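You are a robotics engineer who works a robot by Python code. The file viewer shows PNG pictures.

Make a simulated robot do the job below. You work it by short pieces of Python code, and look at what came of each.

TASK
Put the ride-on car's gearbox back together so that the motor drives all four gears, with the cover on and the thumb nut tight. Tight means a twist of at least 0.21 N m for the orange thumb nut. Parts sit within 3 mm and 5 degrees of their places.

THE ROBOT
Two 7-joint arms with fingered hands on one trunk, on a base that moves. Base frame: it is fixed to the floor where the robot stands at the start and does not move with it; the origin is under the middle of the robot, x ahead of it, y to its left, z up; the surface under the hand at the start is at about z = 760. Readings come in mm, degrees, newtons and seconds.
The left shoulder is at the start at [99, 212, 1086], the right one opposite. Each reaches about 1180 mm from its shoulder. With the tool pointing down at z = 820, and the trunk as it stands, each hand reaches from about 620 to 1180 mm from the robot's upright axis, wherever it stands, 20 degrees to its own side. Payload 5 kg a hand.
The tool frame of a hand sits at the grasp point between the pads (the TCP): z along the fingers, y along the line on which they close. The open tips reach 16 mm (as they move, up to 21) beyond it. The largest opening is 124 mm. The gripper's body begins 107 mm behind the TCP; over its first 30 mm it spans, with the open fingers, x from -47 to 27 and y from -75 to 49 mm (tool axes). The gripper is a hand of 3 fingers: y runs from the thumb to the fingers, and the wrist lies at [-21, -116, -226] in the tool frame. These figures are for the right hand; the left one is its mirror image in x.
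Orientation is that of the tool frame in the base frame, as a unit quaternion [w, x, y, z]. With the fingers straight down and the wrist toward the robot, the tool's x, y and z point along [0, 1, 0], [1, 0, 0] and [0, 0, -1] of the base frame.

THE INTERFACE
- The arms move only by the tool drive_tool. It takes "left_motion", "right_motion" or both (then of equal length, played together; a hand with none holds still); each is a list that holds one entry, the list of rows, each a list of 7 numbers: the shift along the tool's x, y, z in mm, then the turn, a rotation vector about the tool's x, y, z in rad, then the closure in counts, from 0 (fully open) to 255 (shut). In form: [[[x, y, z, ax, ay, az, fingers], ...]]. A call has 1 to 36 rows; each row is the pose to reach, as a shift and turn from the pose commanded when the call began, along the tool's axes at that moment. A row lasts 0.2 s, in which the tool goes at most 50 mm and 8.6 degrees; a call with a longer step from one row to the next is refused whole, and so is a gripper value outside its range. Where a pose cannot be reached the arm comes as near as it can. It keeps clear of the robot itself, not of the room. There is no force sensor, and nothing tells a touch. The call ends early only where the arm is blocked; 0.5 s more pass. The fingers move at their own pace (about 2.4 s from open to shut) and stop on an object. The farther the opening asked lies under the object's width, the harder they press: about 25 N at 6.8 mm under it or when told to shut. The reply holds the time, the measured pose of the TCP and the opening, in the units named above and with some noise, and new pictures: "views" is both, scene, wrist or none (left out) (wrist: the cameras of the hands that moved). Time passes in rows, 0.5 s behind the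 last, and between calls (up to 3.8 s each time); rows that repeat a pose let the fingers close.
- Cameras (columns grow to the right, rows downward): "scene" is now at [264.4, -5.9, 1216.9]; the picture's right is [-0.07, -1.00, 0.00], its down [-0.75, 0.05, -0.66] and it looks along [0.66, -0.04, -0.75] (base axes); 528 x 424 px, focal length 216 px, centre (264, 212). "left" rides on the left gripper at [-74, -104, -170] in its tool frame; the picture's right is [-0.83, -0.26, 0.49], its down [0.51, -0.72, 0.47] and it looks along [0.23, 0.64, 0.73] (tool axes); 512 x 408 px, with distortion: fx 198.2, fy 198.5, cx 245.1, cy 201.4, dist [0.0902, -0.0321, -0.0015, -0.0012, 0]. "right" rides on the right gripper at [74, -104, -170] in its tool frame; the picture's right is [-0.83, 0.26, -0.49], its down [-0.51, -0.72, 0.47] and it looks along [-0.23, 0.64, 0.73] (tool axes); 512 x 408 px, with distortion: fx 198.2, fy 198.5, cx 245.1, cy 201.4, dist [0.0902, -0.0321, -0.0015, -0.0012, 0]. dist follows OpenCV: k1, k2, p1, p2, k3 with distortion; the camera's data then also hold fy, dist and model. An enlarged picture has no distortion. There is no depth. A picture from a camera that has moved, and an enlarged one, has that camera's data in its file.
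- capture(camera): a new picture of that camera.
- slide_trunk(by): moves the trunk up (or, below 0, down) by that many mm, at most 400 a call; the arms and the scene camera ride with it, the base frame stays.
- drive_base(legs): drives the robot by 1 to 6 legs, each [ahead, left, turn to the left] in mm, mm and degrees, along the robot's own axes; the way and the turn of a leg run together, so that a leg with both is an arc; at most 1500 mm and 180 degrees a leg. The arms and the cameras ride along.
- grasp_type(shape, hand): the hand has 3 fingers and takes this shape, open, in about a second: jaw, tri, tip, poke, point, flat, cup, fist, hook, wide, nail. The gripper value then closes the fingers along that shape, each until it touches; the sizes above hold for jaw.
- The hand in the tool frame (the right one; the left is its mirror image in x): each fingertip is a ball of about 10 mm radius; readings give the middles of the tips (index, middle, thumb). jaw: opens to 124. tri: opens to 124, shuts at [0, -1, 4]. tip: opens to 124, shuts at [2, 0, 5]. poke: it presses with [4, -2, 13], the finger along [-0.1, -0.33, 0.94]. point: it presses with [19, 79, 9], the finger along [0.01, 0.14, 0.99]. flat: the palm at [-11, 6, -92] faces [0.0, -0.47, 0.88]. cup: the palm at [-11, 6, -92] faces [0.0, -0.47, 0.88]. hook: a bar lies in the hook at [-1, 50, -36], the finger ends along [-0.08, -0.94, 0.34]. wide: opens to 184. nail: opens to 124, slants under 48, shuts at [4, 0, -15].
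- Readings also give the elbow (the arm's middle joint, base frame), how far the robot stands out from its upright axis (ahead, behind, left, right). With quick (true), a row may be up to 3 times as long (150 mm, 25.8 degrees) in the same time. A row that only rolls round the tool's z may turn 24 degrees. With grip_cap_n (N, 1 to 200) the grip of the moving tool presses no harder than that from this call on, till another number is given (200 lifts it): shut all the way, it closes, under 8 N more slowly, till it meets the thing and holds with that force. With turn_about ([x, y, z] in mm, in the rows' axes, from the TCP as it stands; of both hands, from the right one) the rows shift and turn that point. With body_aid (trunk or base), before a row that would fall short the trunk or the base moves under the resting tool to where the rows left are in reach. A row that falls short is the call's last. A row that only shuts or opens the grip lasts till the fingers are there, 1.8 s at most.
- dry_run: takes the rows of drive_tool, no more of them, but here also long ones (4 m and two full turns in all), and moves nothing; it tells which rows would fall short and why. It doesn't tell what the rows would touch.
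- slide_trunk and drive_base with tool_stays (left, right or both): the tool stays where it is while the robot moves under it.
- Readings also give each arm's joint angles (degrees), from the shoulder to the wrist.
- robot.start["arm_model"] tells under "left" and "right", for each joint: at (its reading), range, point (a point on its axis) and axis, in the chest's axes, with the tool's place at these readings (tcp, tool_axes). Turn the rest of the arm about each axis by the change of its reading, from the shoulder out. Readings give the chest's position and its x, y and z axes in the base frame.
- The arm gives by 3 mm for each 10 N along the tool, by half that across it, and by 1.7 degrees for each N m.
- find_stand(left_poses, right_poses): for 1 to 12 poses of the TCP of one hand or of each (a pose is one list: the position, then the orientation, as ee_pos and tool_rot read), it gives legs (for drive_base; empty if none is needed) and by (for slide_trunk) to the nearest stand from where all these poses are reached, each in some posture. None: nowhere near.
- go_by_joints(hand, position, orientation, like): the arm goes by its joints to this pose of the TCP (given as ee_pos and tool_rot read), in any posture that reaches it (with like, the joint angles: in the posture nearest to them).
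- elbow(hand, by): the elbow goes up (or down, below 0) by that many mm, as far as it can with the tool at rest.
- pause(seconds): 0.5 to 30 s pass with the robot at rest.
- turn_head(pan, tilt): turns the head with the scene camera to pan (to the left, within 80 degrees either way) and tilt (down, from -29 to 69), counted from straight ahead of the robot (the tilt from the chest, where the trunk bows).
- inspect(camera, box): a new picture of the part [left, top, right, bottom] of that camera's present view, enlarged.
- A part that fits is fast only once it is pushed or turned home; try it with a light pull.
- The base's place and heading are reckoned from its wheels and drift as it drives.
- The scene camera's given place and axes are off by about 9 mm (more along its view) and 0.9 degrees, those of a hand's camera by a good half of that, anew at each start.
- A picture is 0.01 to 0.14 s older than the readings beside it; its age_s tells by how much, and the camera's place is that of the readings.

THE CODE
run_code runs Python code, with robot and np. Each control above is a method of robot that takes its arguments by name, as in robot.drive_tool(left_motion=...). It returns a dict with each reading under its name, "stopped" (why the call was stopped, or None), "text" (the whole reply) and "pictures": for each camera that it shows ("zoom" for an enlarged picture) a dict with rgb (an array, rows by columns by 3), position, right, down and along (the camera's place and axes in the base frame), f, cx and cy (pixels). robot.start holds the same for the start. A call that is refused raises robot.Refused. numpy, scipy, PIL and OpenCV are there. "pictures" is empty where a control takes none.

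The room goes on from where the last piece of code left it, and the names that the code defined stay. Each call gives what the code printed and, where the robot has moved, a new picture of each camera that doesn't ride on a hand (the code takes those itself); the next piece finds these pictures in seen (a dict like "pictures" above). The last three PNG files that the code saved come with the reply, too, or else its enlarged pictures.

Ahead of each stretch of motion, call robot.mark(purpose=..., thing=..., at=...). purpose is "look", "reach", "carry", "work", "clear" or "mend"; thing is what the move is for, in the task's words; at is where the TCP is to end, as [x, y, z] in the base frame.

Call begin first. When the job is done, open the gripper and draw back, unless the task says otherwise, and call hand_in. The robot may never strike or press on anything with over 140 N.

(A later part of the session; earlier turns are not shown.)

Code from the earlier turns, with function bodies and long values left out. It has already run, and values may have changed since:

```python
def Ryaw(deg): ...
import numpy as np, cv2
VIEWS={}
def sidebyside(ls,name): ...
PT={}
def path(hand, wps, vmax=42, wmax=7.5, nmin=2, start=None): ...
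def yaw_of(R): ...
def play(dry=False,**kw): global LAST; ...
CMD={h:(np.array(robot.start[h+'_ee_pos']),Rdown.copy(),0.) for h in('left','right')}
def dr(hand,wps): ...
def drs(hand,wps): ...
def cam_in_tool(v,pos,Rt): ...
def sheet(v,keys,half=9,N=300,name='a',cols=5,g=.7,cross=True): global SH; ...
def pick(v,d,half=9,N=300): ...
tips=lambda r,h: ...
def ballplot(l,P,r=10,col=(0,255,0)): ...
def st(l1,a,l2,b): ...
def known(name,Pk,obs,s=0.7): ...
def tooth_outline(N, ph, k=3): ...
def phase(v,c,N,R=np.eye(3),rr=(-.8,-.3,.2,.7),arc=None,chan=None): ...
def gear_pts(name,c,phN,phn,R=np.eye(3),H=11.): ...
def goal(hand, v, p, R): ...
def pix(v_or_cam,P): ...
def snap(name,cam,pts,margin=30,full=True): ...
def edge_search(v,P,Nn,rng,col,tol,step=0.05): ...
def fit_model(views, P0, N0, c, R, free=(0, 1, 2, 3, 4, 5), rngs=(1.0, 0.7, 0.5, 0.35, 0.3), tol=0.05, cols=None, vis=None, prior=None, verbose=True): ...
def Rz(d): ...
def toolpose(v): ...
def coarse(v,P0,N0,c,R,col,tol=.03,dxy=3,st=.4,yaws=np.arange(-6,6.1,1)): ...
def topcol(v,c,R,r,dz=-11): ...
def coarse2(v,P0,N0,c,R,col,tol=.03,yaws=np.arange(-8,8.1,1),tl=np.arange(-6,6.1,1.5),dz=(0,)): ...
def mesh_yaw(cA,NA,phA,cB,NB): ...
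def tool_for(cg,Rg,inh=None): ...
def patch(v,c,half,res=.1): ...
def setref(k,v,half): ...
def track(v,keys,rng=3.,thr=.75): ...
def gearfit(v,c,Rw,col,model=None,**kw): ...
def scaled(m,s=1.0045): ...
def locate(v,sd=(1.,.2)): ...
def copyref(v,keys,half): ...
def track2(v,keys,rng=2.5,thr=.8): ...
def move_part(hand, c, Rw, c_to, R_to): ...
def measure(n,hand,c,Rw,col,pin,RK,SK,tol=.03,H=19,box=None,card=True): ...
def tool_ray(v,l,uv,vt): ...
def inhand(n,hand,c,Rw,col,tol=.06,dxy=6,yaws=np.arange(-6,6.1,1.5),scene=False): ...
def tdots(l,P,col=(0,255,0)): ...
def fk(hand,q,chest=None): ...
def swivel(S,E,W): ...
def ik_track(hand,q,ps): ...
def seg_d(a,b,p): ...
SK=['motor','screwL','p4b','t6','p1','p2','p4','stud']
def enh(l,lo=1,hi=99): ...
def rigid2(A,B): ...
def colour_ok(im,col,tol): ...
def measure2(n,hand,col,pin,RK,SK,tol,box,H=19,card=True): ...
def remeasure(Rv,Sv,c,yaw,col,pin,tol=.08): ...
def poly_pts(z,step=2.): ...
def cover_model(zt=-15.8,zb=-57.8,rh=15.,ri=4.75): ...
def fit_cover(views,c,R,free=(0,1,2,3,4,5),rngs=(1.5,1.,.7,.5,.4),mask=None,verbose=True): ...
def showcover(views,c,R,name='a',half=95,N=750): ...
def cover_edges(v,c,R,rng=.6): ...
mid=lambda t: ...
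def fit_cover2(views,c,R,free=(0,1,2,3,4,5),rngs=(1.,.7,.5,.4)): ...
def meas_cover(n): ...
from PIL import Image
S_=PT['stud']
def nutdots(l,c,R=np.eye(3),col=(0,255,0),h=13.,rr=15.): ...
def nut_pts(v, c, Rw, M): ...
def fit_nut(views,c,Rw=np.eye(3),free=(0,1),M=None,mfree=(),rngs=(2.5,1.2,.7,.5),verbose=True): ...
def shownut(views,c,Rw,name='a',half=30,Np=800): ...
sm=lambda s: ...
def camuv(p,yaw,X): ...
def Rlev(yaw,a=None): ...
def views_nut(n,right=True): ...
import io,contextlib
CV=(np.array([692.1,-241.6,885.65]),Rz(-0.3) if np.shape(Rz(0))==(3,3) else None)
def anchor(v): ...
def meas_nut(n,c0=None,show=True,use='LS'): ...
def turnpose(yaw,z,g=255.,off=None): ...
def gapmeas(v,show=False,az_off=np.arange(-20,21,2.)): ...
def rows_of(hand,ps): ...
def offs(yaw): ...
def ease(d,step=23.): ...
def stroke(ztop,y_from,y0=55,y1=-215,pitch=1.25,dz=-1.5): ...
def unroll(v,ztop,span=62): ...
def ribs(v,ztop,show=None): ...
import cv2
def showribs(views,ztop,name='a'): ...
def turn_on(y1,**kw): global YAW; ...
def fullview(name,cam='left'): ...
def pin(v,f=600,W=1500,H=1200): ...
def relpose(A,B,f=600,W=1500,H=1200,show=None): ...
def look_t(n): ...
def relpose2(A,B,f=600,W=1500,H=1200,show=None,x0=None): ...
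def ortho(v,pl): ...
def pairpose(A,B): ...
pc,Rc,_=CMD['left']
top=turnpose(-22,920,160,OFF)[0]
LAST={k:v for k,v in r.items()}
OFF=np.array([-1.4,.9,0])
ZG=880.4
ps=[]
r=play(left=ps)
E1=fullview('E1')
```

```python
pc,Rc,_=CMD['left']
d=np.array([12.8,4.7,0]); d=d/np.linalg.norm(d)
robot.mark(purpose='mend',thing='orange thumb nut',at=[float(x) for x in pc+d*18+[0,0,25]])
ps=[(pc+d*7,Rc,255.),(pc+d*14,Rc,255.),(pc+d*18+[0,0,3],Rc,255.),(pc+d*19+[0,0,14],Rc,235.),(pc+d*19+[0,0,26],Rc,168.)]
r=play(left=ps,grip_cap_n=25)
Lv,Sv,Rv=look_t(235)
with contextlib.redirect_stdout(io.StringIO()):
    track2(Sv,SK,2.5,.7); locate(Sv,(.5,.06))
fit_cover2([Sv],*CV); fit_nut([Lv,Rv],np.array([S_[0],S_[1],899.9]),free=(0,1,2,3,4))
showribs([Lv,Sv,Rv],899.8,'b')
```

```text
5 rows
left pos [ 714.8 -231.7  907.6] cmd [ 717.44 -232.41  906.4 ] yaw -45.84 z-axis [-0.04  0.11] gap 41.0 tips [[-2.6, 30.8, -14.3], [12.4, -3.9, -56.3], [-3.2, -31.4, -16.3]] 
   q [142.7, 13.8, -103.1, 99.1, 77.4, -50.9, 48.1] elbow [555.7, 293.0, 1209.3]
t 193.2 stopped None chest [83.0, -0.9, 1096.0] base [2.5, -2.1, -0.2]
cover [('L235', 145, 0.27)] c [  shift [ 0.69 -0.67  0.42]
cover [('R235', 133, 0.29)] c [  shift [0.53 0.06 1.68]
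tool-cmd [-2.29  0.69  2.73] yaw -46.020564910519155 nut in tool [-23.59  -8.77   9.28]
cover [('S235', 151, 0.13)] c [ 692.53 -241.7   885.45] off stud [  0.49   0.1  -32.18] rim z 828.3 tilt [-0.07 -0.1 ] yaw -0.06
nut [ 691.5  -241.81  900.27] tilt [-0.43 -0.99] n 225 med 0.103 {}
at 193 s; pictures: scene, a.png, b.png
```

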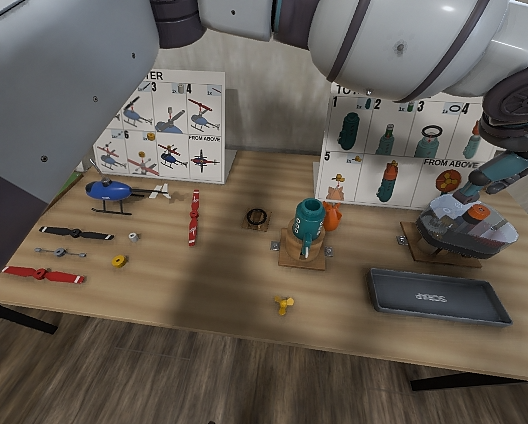

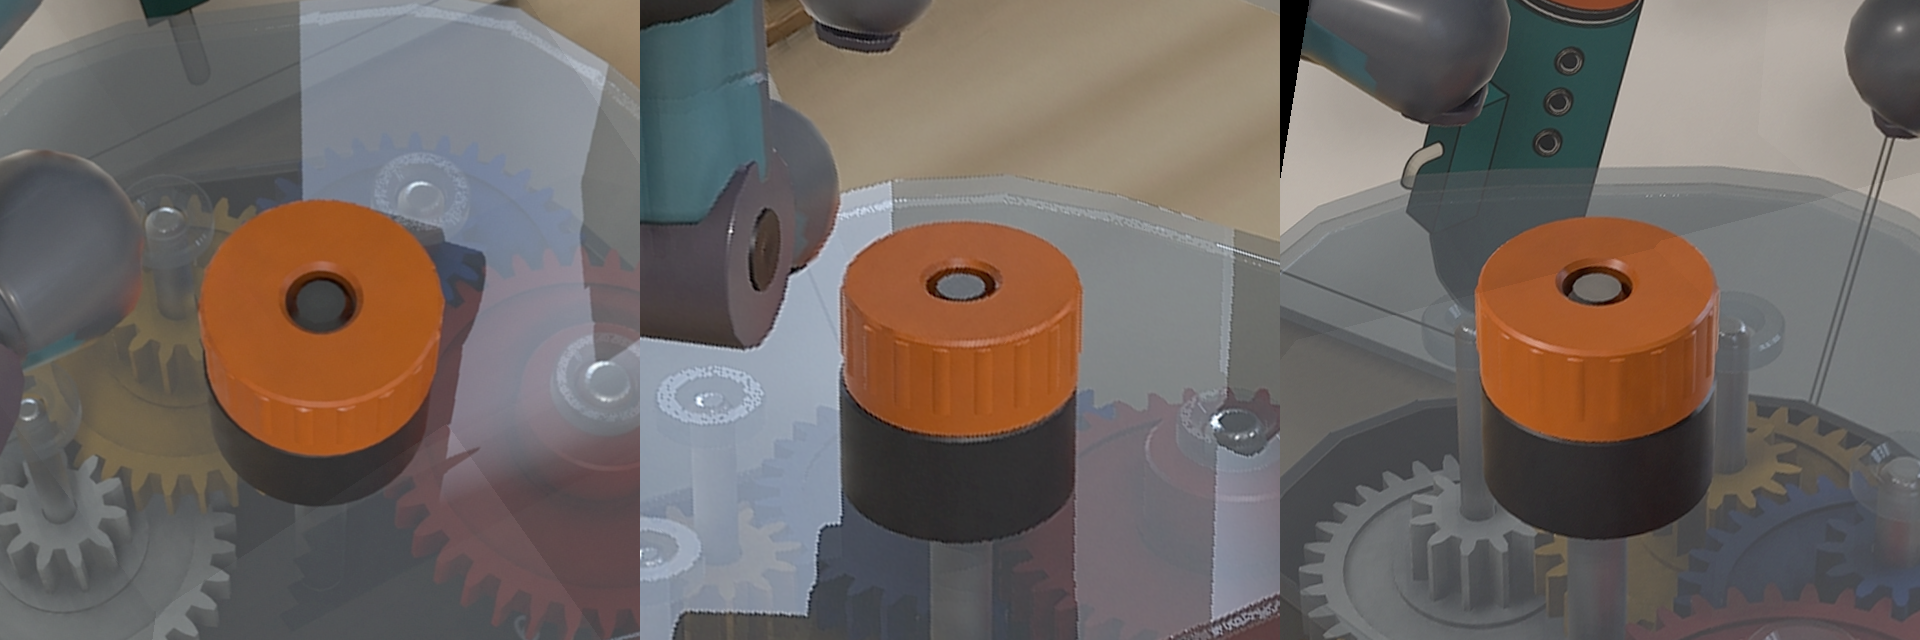

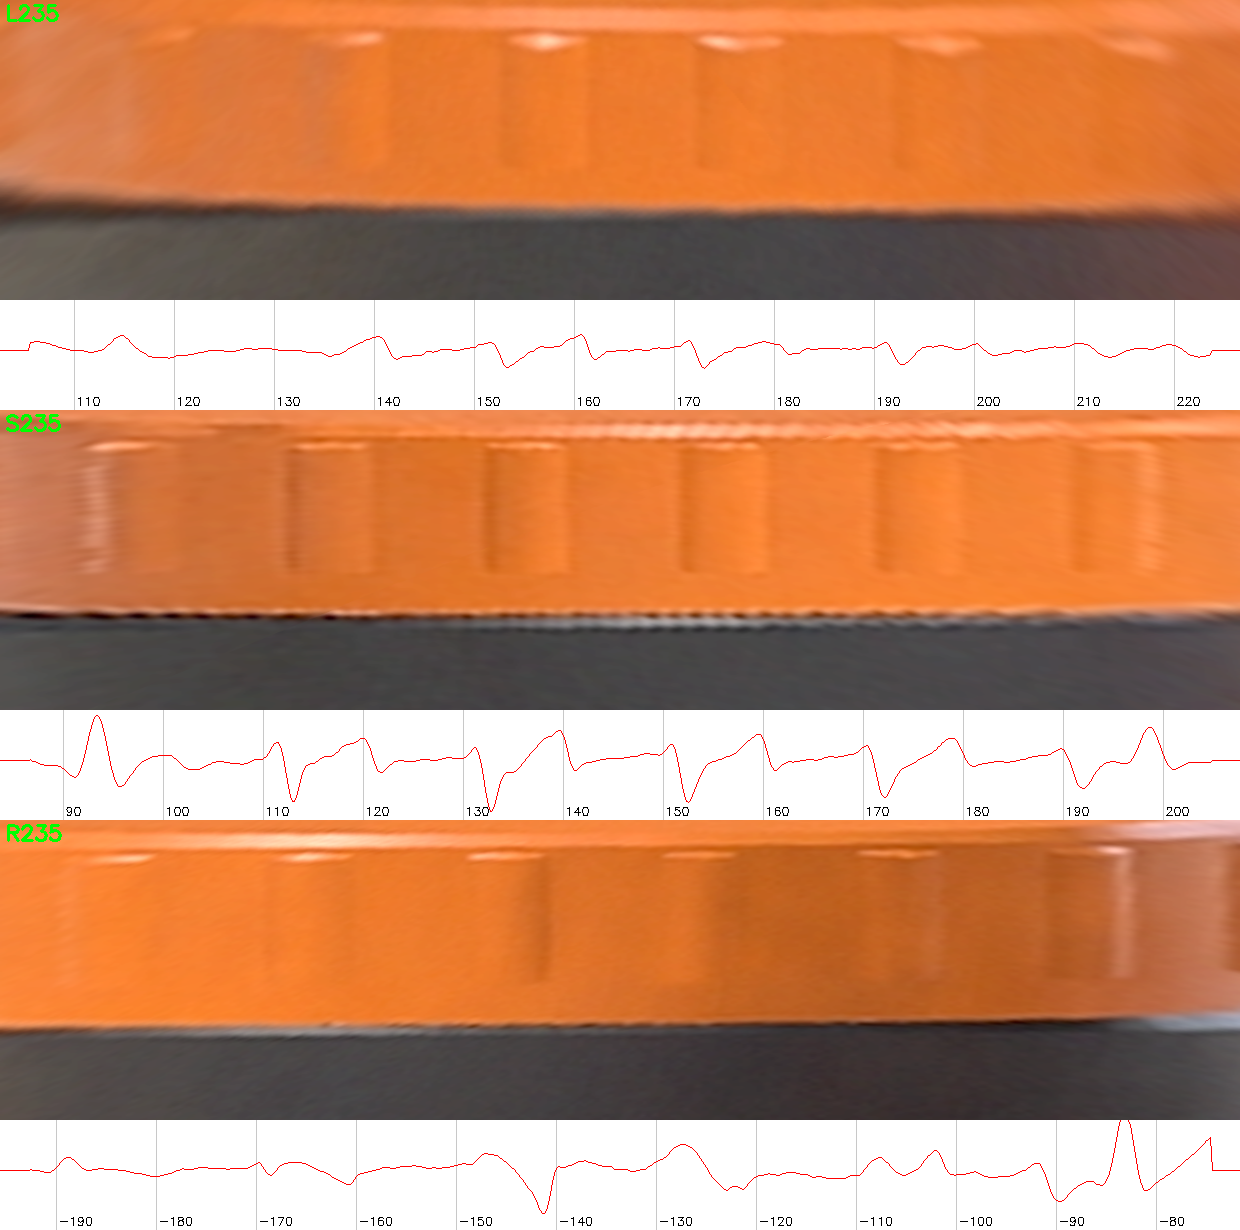

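```python
INN=np.array([-3.8,-1.6,-17.65]); OFF=np.array([-1.4,.9,0])
pc,Rc,_=CMD['left']; g=turnpose(-33,880.3,168,OFF)
robot.mark(purpose='reach',thing='orange thumb nut',at=[float(x) for x in g[0]])
ps=[(pc+(g[0]-pc)*[a,a,b],Ryaw(-46+13*a),168.) for a,b in ((.45,0),(.85,.1),(1,.35),(1,.65),(1,.9),(1,1))]
r=play(left=ps); YAW=-33
Lv,Sv,Rv=look_t(236)
```

```text
6 rows
left pos [ 696.1 -237.4  879.4] cmd [ 696.87 -240.35  880.3 ] yaw -32.87 z-axis [0.26 0.01] gap 41.0 tips [[-2.6, 30.8, -14.3], [12.4, -3.9, -56.3], [-3.2, -31.4, -16.3]] 
   q [143.9, 11.0, -105.9, 102.9, 68.3, -56.6, 70.0] elbow [558.7, 268.4, 1212.4]
t 194.7 stopped None chest [84.1, 0.8, 1091.6] base [2.5, -2.1, -0.2]
cover [('L236', 118, 0.33)] c [  shift [ 0.65 -2.19  1.19]
cover [('R236', 143, 0.27)] c [  shift [ 0.4  -0.19  1.92]
tool-cmd [-0.73  2.26  0.25] yaw -32.98189172552128 nut in tool [ -5.31  -1.39 -19.35]
at 195 s; pictures: scene, a.png, b.png
```

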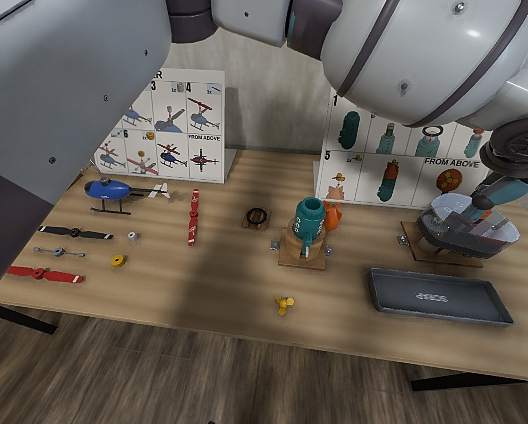

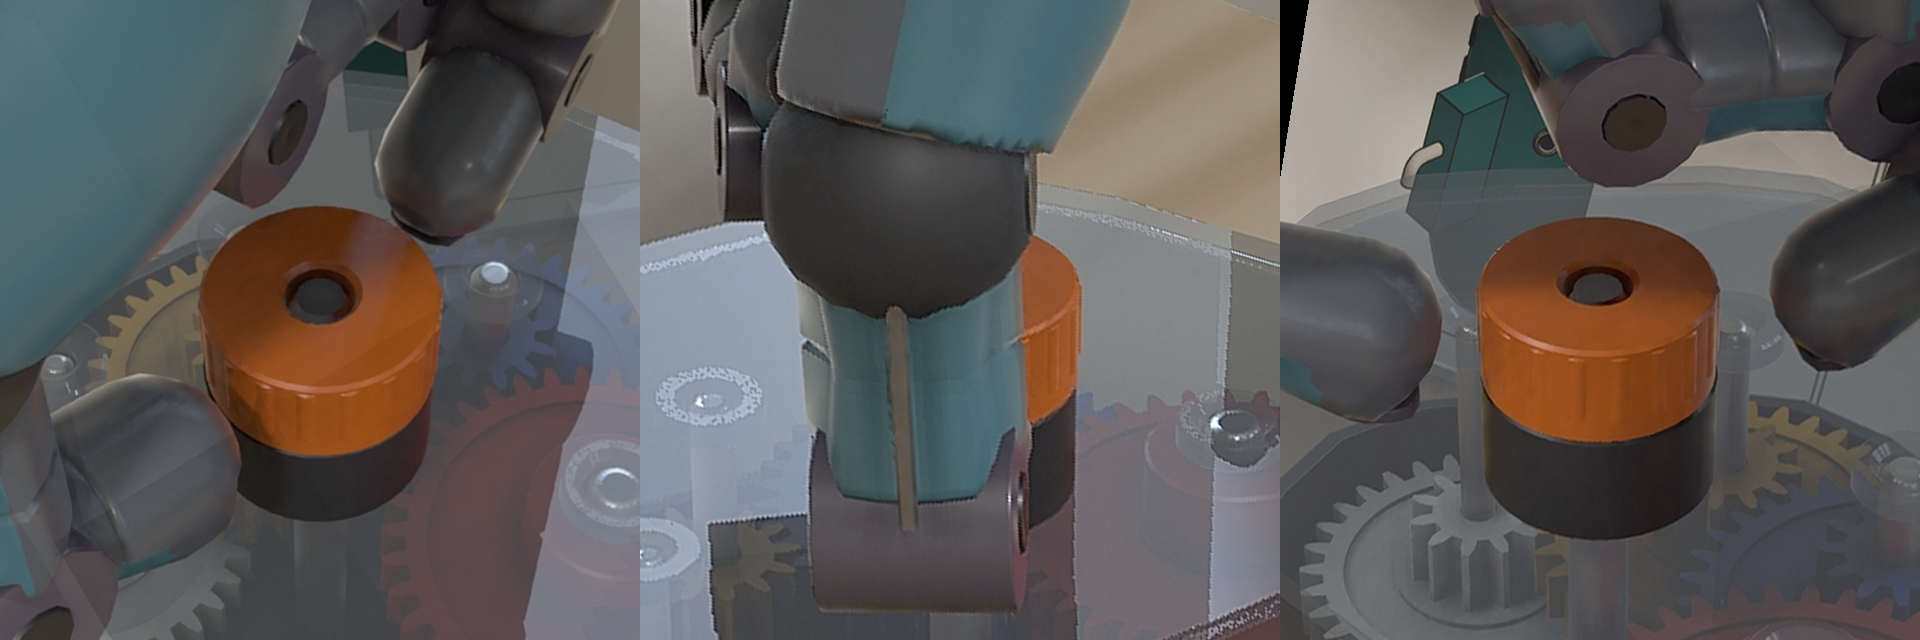

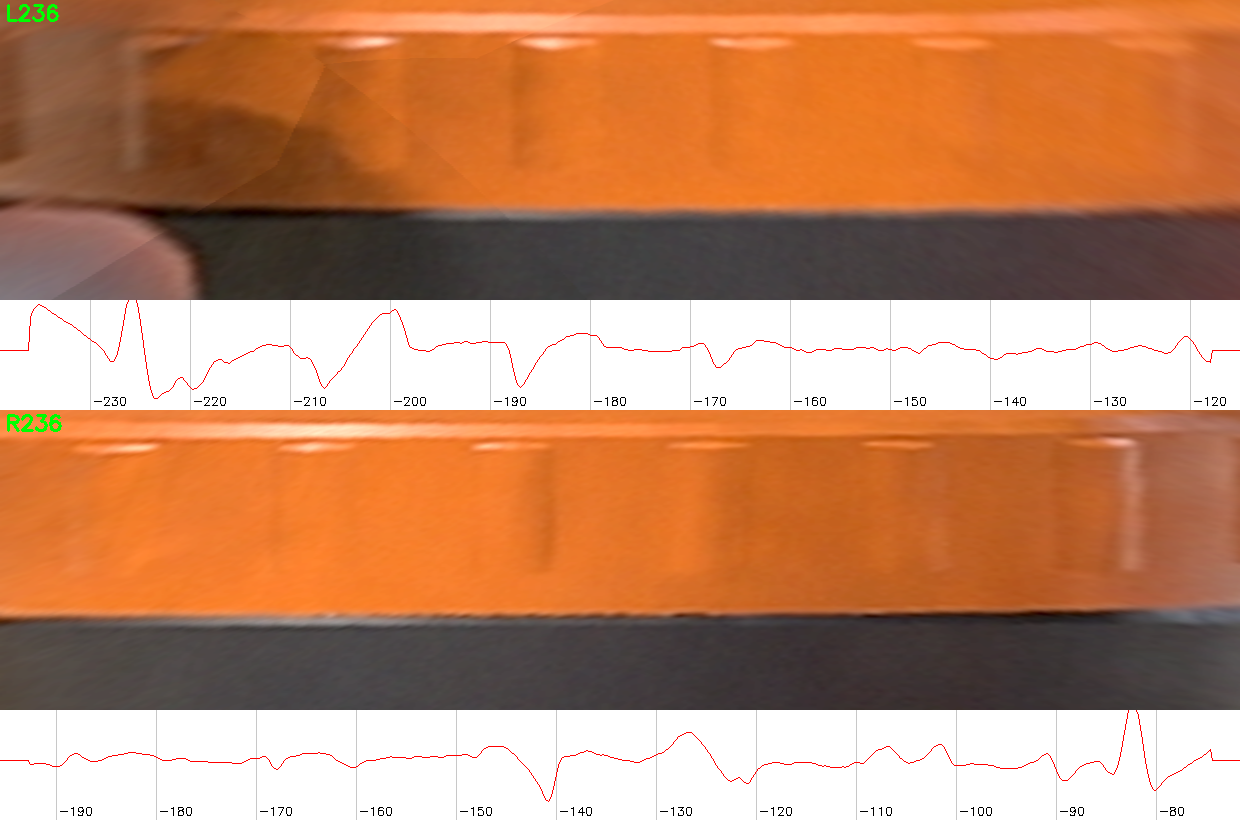

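```python
OFF=np.array([-.7,2.2,0]); INN=np.array([-3.6,-1.6,-17.65]); ZG=880.3
F0=fullview('F0'); anchor(F0)
r=play(left=[turnpose(-33,ZG,180,OFF),turnpose(-33,ZG,255,OFF),turnpose(-33,ZG,255,OFF)],grip_cap_n=25)
def step_report(n):
    Lv,Sv,Rv=look_t(n); F=fullview('F%d'%n); anchor(F); pt,Rt=toolpose(F); c=Rt.T@([S_[0],S_[1],899.9]-pt); tips=np.array(LAST['left_fingertips'])
    print('index %.1f thumb %.1f deg about the nut; centre x %.1f, aimed %.1f'%(np.degrees(np.arctan2(tips[0,1]-c[1],tips[0,0]-c[0]))-90,np.degrees(np.arctan2(tips[2,1]-c[1],tips[2,0]-c[0]))+90,c[0],INN[0]))
    y,x,k,e=pairpose(F0,F); print('lag vs F0 %.2f'%(y-YAW-(yaw_of(toolpose(F0)[1])+33)),k,'%.2f'%e); return F
F1=step_report(237)
```

```text
cover [('F0', 105, 0.36)] c [ 69 shift [ 0.71 -2.31  1.11]
3 rows
left pos [ 696.5 -238.3  881.2] cmd [ 696.06 -241.82  880.3 ] yaw -32.87 z-axis [0.26 0.01] gap 19.8 tips [[-5.0, 18.9, -14.0], [11.7, -5.0, -66.4], [-3.2, -22.4, -16.7]] 
   q [144.0, 10.9, -105.8, 102.9, 68.5, -56.8, 70.1] elbow [555.4, 269.2, 1213.0]
t 196.8 stopped None chest [84.1, 0.8, 1091.7] base [2.5, -2.1, -0.2]
cover [('L237', 113, 0.37)] c [  shift [0.5  0.05 0.3 ]
cover [('R237', 146, 0.26)] c [  shift [ 0.54 -0.05  1.76]
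tool-cmd [-1.2   2.12  2.46] yaw -33.072948370408284 nut in tool [ -3.28  -1.19 -17.14]
cover [('F237', 100, 0.21)] c [  shift [0.5  0.02 0.32]
index 5.0 thumb 0.1 deg about the nut; centre x -3.3, aimed -3.6
lag vs F0 0.03 [60, 119, 22, 23] 0.17
at 197 s; pictures: scene, a.png, b.png
```

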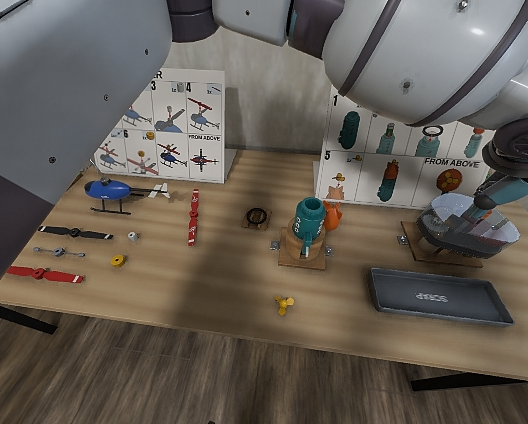

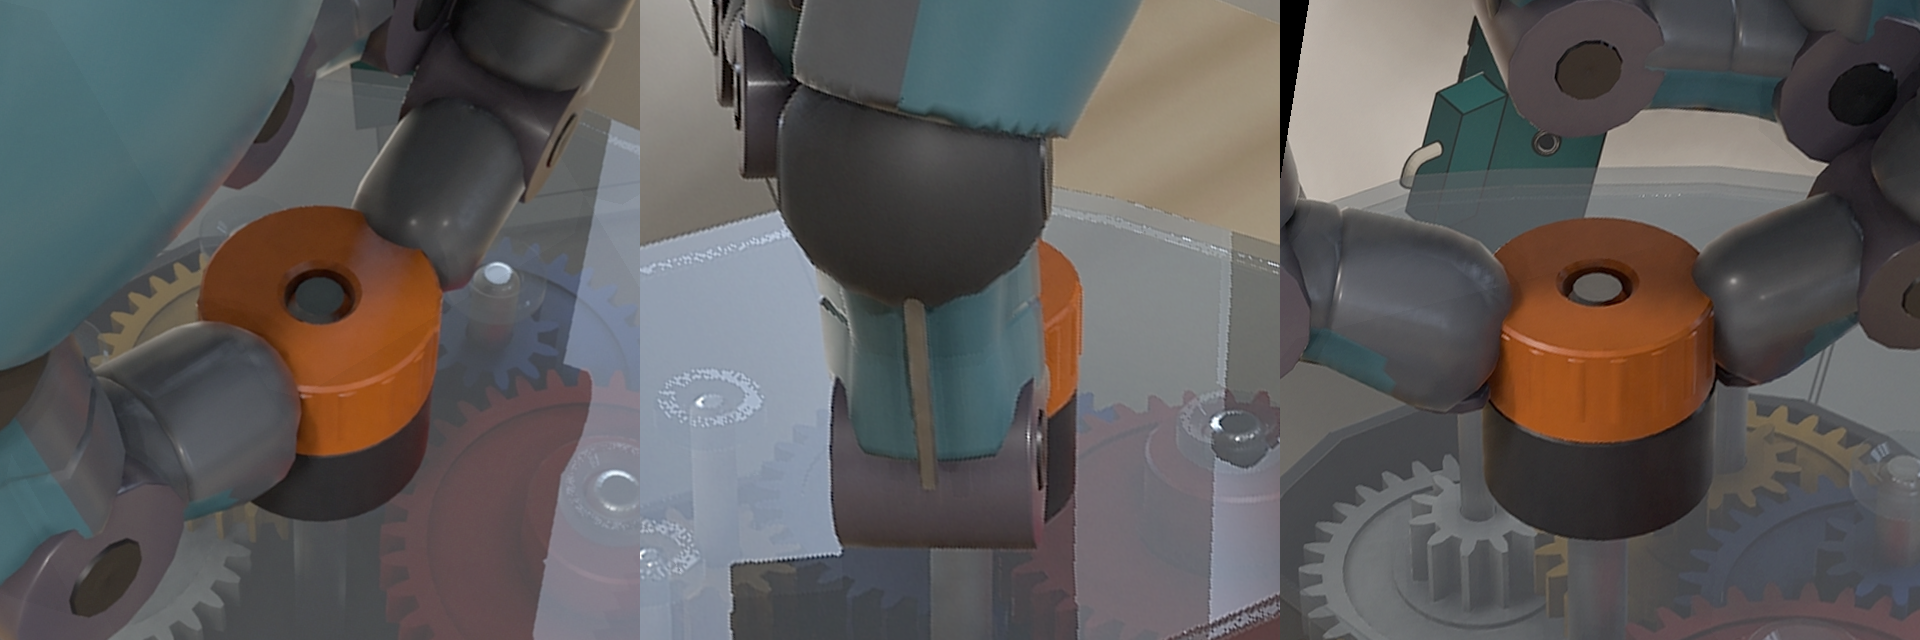

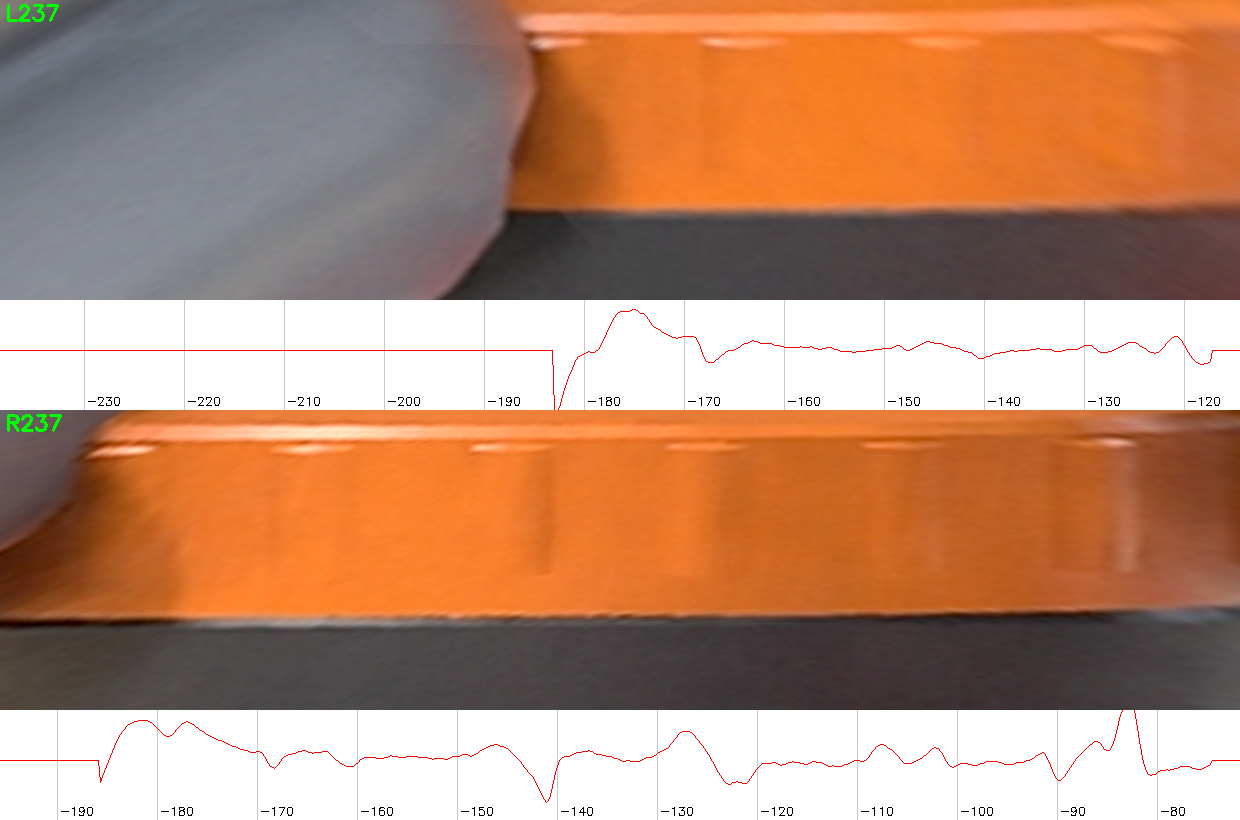

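```python
robot.mark(purpose='work',thing='orange thumb nut',at=[697.,-241.,880.])
ps=[]; ZG=879.5
for y,cx in ((-39,-4.4),(-45,-5.1)):
    INN=np.array([cx,-1.5,-17.65]); ps.append(turnpose(y,ZG,255,OFF))
r=play(left=ps); YAW=-45
F2=step_report(238)
```

```text
2 rows
left pos [ 697.7 -238.2  882.7] cmd [ 697.42 -241.42  879.5 ] yaw -44.35 z-axis [0.06 0.15] gap 18.2 tips [[-6.7, 17.9, -13.1], [12.8, -2.1, -70.9], [-5.7, -21.8, -15.9]] 
   q [142.9, 12.6, -105.6, 101.6, 73.1, -50.0, 55.2] elbow [556.0, 281.8, 1207.8]
t 197.8 stopped None chest [84.3, 1.5, 1094.8] base [2.5, -2.1, -0.2]
cover [('L238', 108, 0.34)] c [  shift [-0.66  0.51  0.98]
cover [('R238', 129, 0.22)] c [  shift [ 0.19 -0.84 -0.2 ]
tool-cmd [-0.16  2.82  3.59] yaw -44.41995705538765 nut in tool [ -5.92  -1.49 -16.8 ]
cover [('F238', 110, 0.34)] c [  shift [-0.72  0.53  1.15]
index 2.4 thumb 0.5 deg about the nut; centre x -5.9, aimed -5.1
lag vs F0 0.58 [22, 75, 0, 4] 0.06
at 198 s; pictures: scene, a.png, b.png
```

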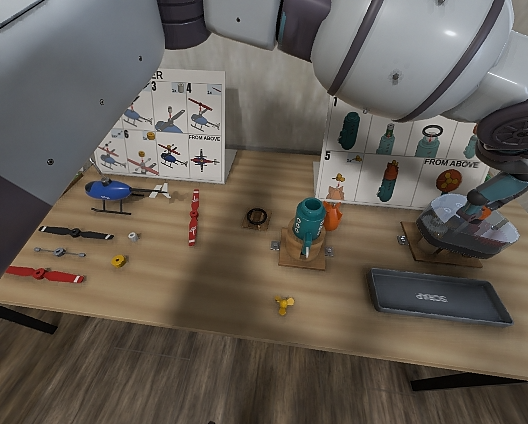

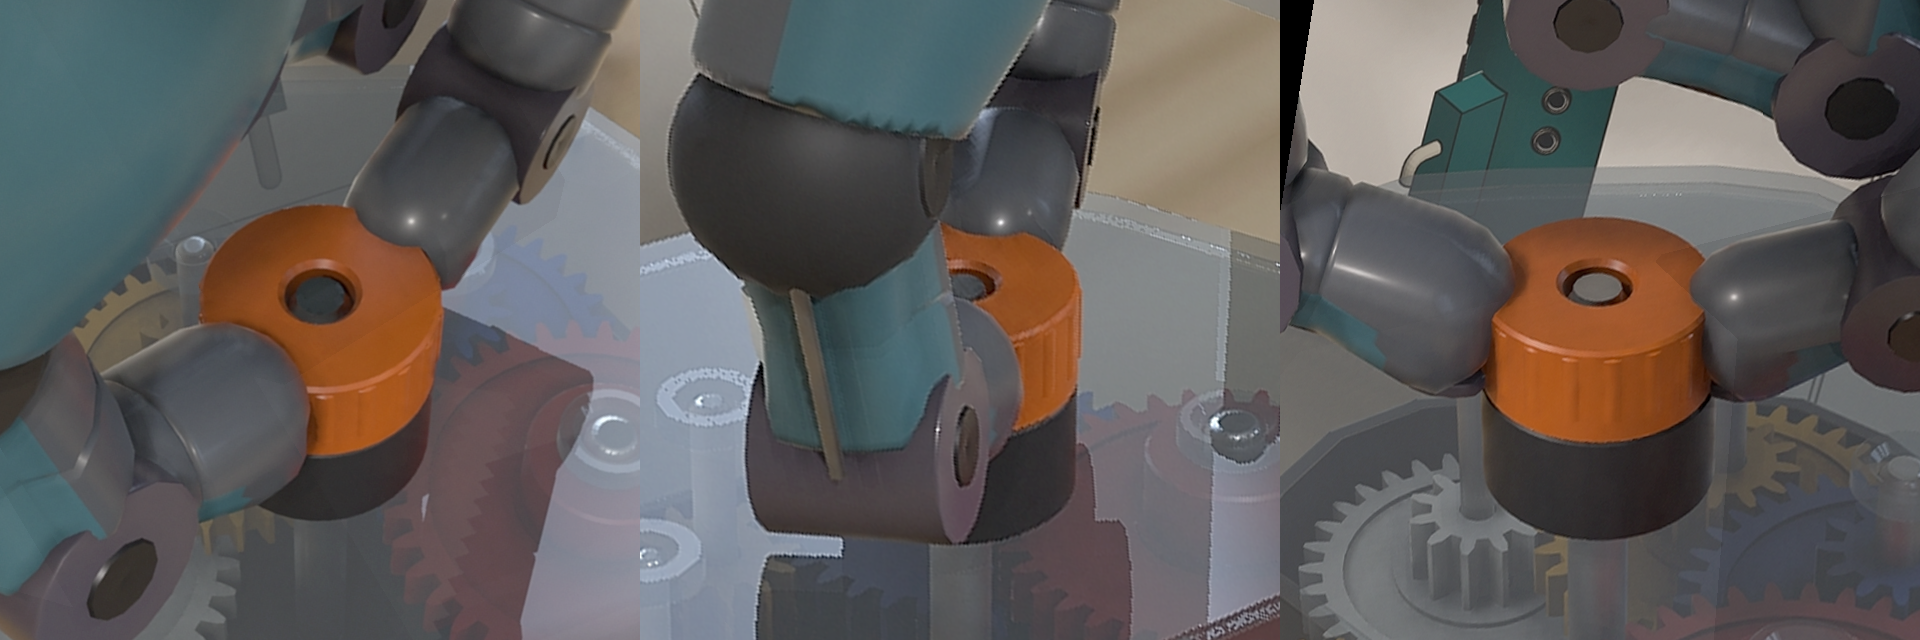

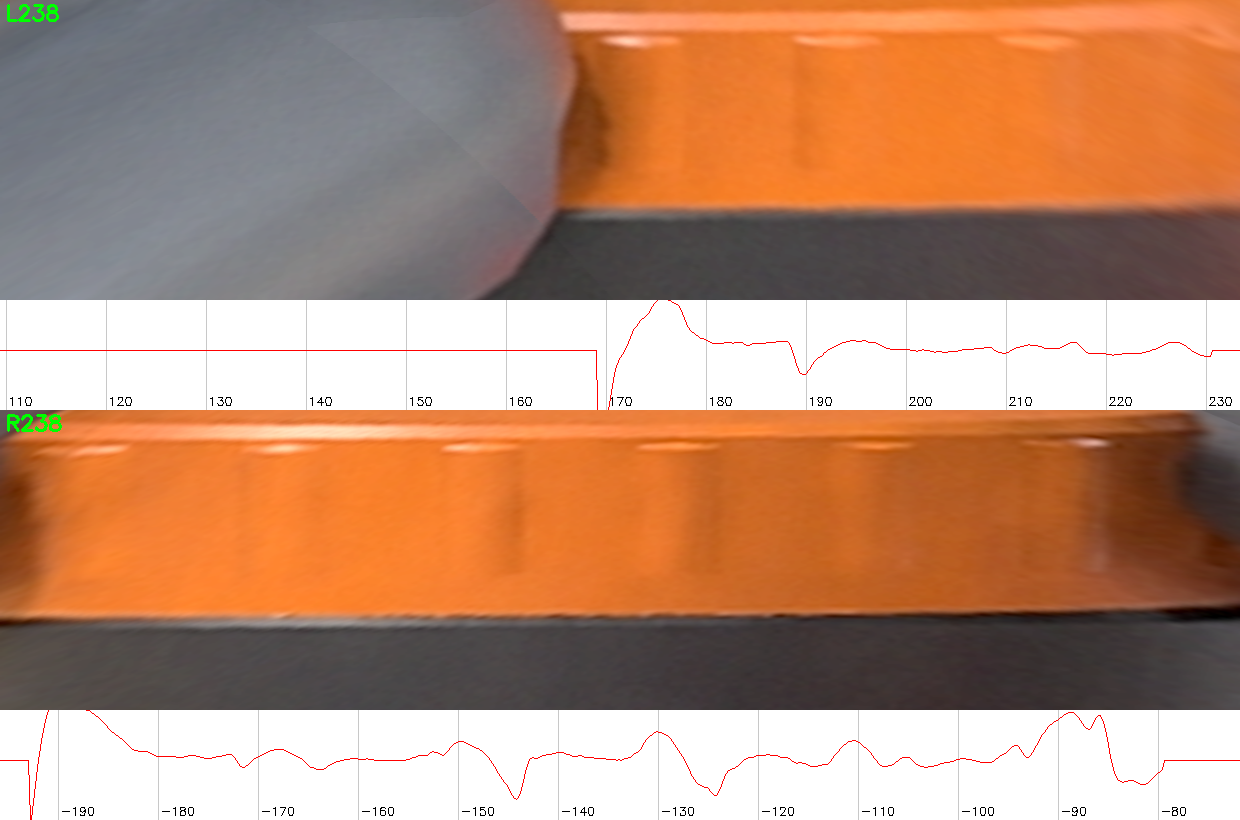

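```python
pc,Rc,_=CMD['left']
robot.mark(purpose='clear',thing='orange thumb nut',at=[660.,-100.,1000.])
r=play(left=[(pc,Rc,165.)])
F3=step_report(239)
x=relpose2(F2,F3); print('twist N m',-x[5]/1.7)
y,x2,k,e=pairpose(F2,F3); print('second estimate',yaw_of(toolpose(F2)[1])-y,k,e)
```

```text
1 rows
left pos [ 697.6 -239.6  879.6] cmd [ 697.42 -241.42  879.5 ] yaw -45.23 z-axis [0.11 0.04] gap 43.9 tips [[-2.9, 31.8, -14.1], [12.1, -4.0, -58.1], [-3.4, -32.4, -16.6]] 
   q [142.7, 12.7, -105.6, 101.6, 73.2, -49.7, 54.6] elbow [559.6, 283.3, 1208.0]
t 199.1 stopped None chest [84.5, 1.0, 1094.8] base [2.5, -2.1, -0.2]
cover [('L239', 117, 0.28)] c [  shift [ 1.53 -0.54 -0.1 ]
cover [('R239', 123, 0.26)] c [  shift [ 0.07 -1.03  0.01]
tool-cmd [-0.89  1.94  1.24] yaw -45.079247844268785 nut in tool [ -4.81  -1.51 -19.16]
cover [('F239', 103, 0.21)] c [  shift [ 1.48 -0.53 -0.03]
index -3.2 thumb 2.6 deg about the nut; centre x -4.8, aimed -5.1
lag vs F0 -0.02 [23, 75, 0, 6] 0.11
n 152 med px 0.09 shift [-0.74 -0.92 -2.26] turn deg [ 0.02  0.05 -0.61]
twist N m 0.3578496543301931
second estimate 0.597995497830901 [83, 132, 40, 27] 0.3265137292799178
at 199 s; pictures: scene, a.png, b.png
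```

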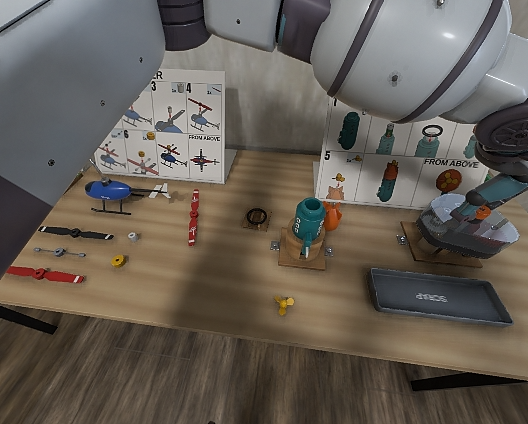

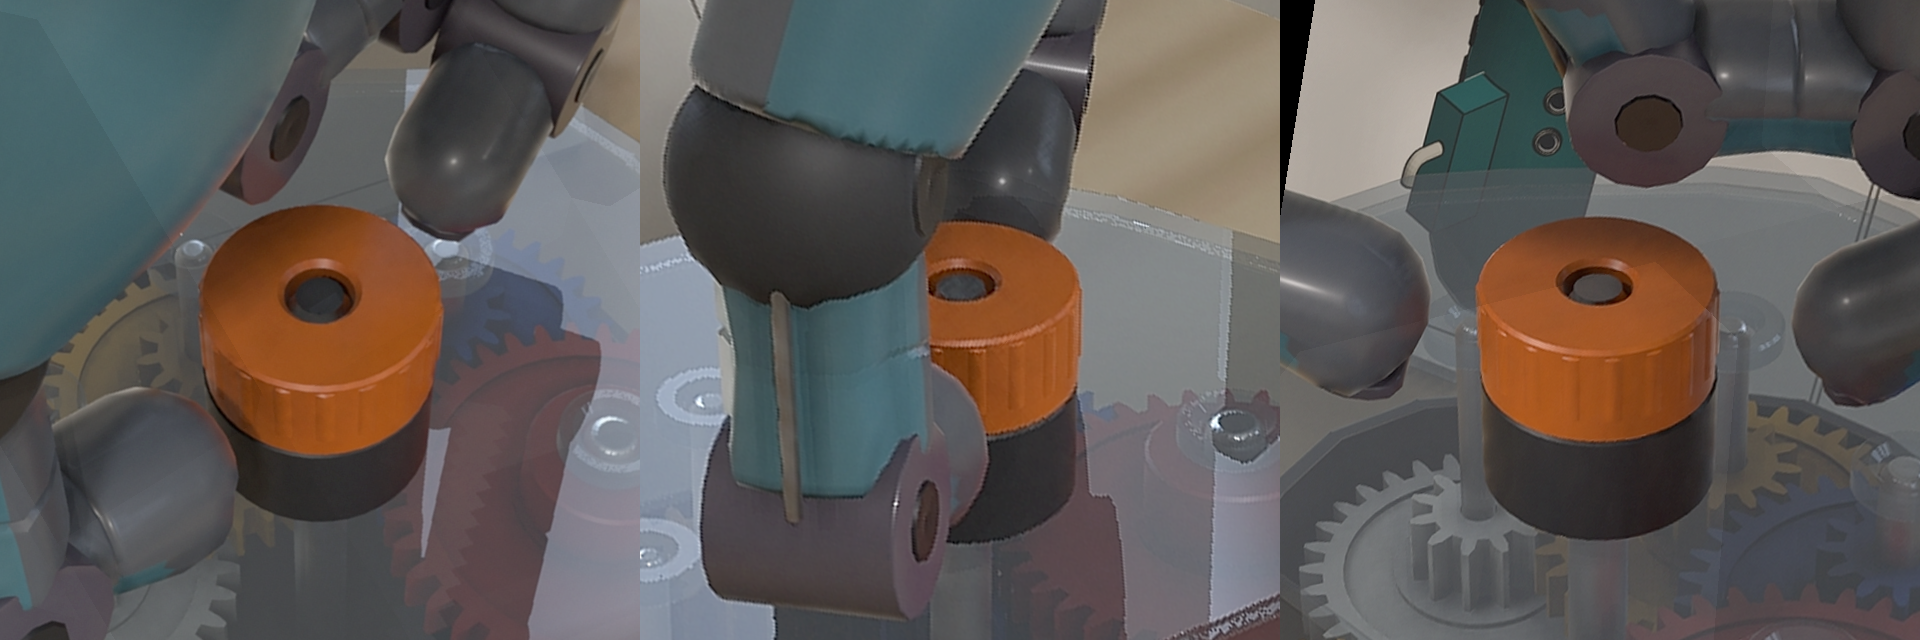

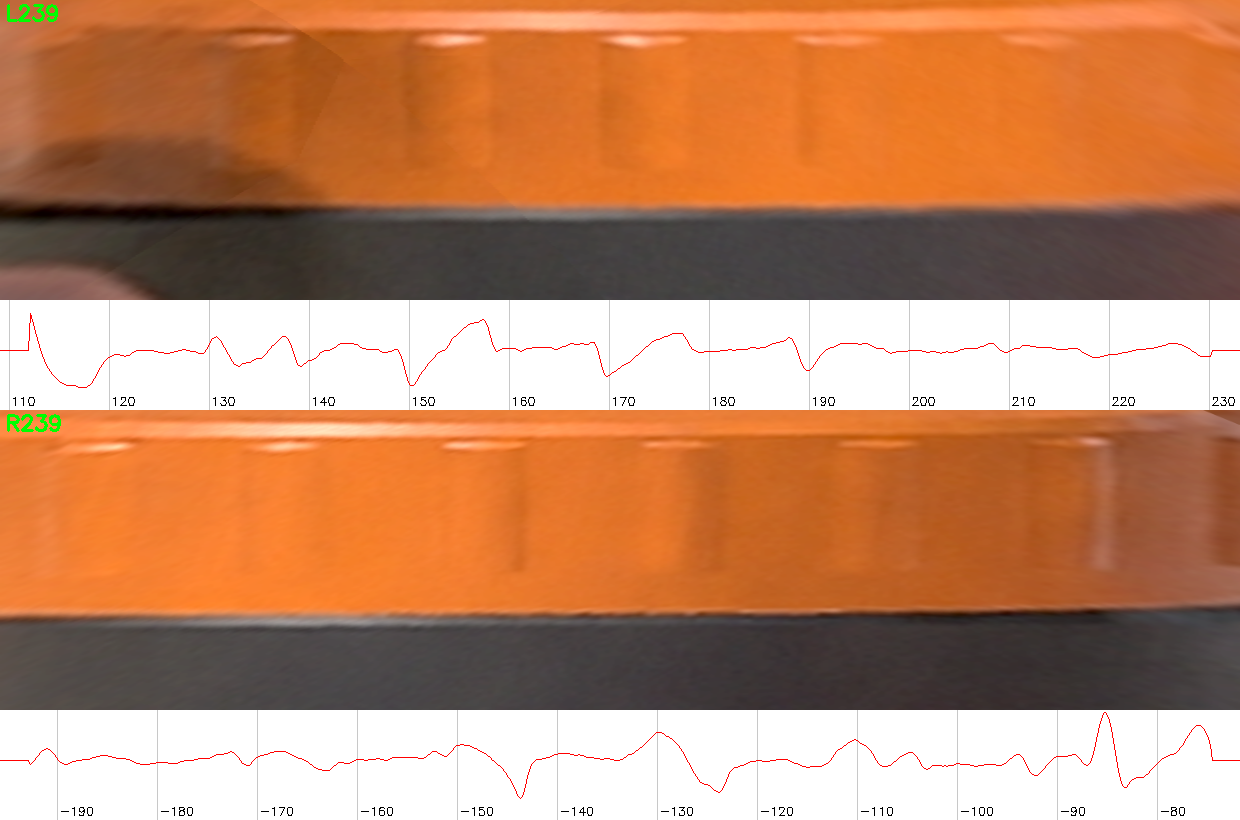

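```python
pc,Rc,_=CMD['left']
ps=[(pc+[0,0,10],Rc,165.),(pc+[0,0,32],Rc,165.)]
ps+=path('left',[(pc+[-8,12,72],-45,120),(pc+[-28,55,110],-45,50),(pc+[-50,110,130],-45,0)],vmax=40,nmin=1,start=ps[-1])
print([(np.round(p).tolist(),round(g)) for p,R_,g in ps])
robot.mark(purpose='clear',thing='orange thumb nut',at=[float(x) for x in ps[-1][0]])
t=play(left=ps,dry=True)['text'].split('\n')[0]
if t.startswith('every'):
    r=play(left=ps,grip_cap_n=200)
    Lv=fullview('L240'); Sv=snap('S240','scene',[PT['p1'],PT['p4']+[0,0,50],PT['screwL'],PT['stud']+[0,0,30]],32,full=False)
    Rv=snap('R240','right',[PT['stud']+[0,0,30],PT['p4'],PT['p3'],PT['p1'],PT['p4']+[0,-40,-50]],40,full=False)
    track2(Sv,SK,2.5,.7); locate(Sv,(.5,.06)); fit_cover2([Sv],*CV); anchor(Rv); anchor(Lv)
    sidebyside([v.look(S_+[8,0,-50],85,640).gain(.8) for v in (Lv,Sv,Rv)],'a')
    Image.fromarray(robot.start['pictures']['scene']['rgb']).save('b.png')
```

```text
[([697.0, -241.0, 890.0], 165), ([697.0, -241.0, 912.0], 165), ([695.0, -239.0, 926.0], 150), ([690.0, -230.0, 950.0], 122), ([681.0, -212.0, 972.0], 85), ([669.0, -186.0, 989.0], 50), ([659.0, -160.0, 1002.0], 22), ([651.0, -140.0, 1008.0], 6), ([647.0, -131.0, 1010.0], 0)]
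9 rows: every row is in reach
left fingertips at the last pose, as now bent (base frame): [[668.0, -155.0, 1023.0], [653.0, -119.0, 1067.0], [622.0, -110.0, 1025.0]]
9 rows
left pos [ 648.  -130.2 1010.2] cmd [ 647.42 -131.42 1009.5 ] yaw -45.23 z-axis [0.11 0.04] gap 110.5 tips [[0.4, 71.1, 3.4], [11.7, -4.2, -57.2], [-0.4, -72.2, 2.1]] 
   q [152.4, 27.4, -99.3, 114.2, 85.4, -56.2, 48.2] elbow [498.3, 399.4, 1269.7]
t 202.1 stopped None chest [84.6, 1.0, 1094.6] base [2.5, -2.1, -0.2]
S240 [('motor', 0.86, (-0.15, -0.09)), ('screwL', 0.93, (-0.16, -0.09)), ('p4b', 'no', 0.43), ('t6', 0.86, (-0.06, -0.12)), ('p1', 0.72, (-0.19, -0.11)), ('p2', 0.78, (-0.11, -0.12)), ('p4', 0.85, (-0.18, -0.06)), ('stud', 'no', 0.25)]
locate S240 6 rms 0.09 [-0.05 -0.06  0.01  0.   -0.01 -0.  ] []
cover [('S240', 170, 0.13)] c [ 692.49 -241.79  885.43] off stud [  0.46   0.   -32.2 ] rim z 828.3 tilt [-0.07 -0.1 ] yaw -0.06
cover [('R240', 162, 0.21)] c [  shift [ 0.3  -0.66 -0.34]
cover [('L240', 123, 0.11)] c [  shift [-0.56 -0.71  1.36]
at 206 s; pictures: scene, a.png, b.png
```

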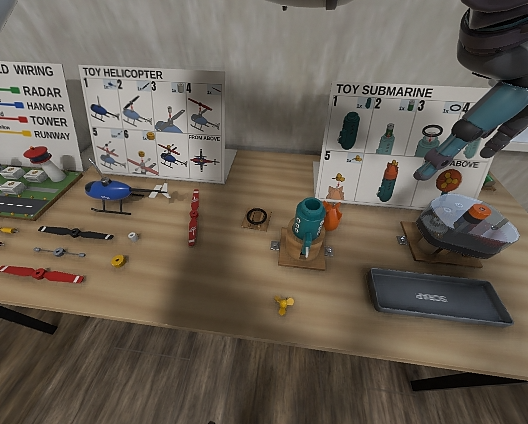

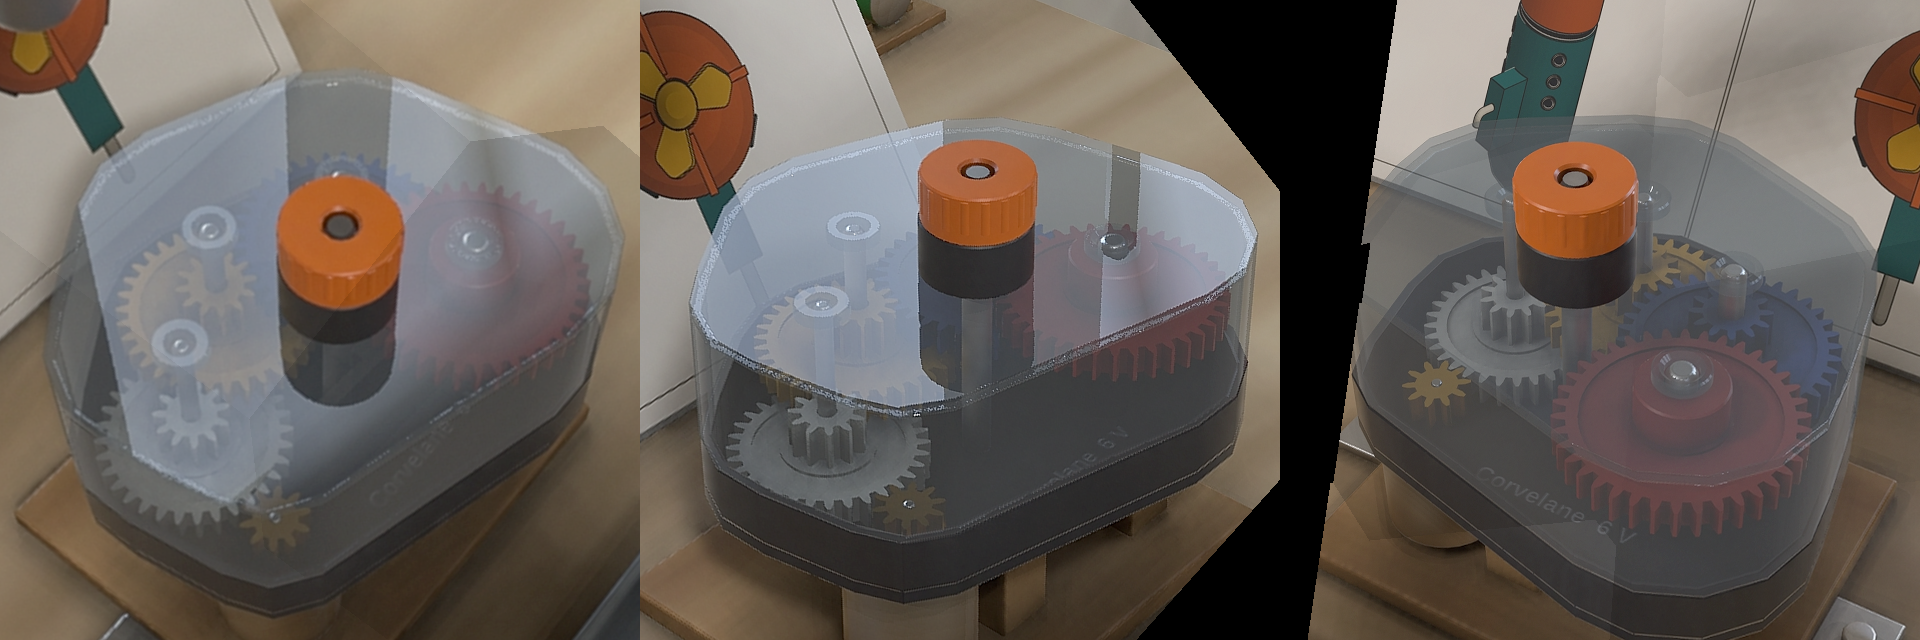

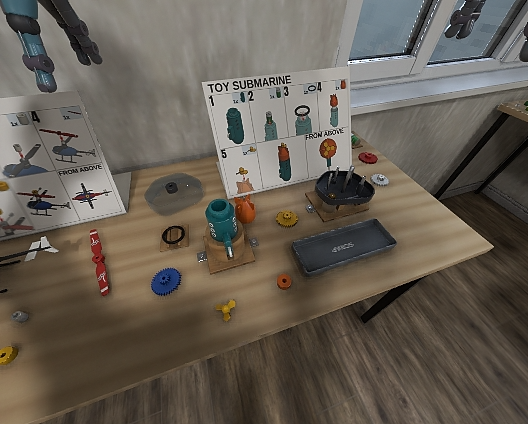

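```python
c=S_+[12,0,-55]
sidebyside([VIEWS['R209'].look(c,70,800).gain(.7),Rv.look(c,70,800).gain(.7)],'a')
def topraw(p):
    xs=np.arange(900,300,-.9); ys=np.arange(620,-520,-.9); P=np.stack(np.broadcast_arrays(xs[:,None],ys[None,:],761.),-1)-np.array(p['position'])
    z=P@np.array(p['along']); u=P@np.array(p['right'])/z*p['f']+p['cx']; v=P@np.array(p['down'])/z*p['f']+p['cy']
    return cv2.remap(np.ascontiguousarray(p['rgb']),u.astype(np.float32),v.astype(np.float32),cv2.INTER_CUBIC)
now=robot.capture(camera='scene')['pictures']['scene']
Image.fromarray(np.vstack([topraw(robot.start['pictures']['scene']),topraw(now)])).save('b.png')
```

```text
at 208 s; pictures: a.png, b.png
```

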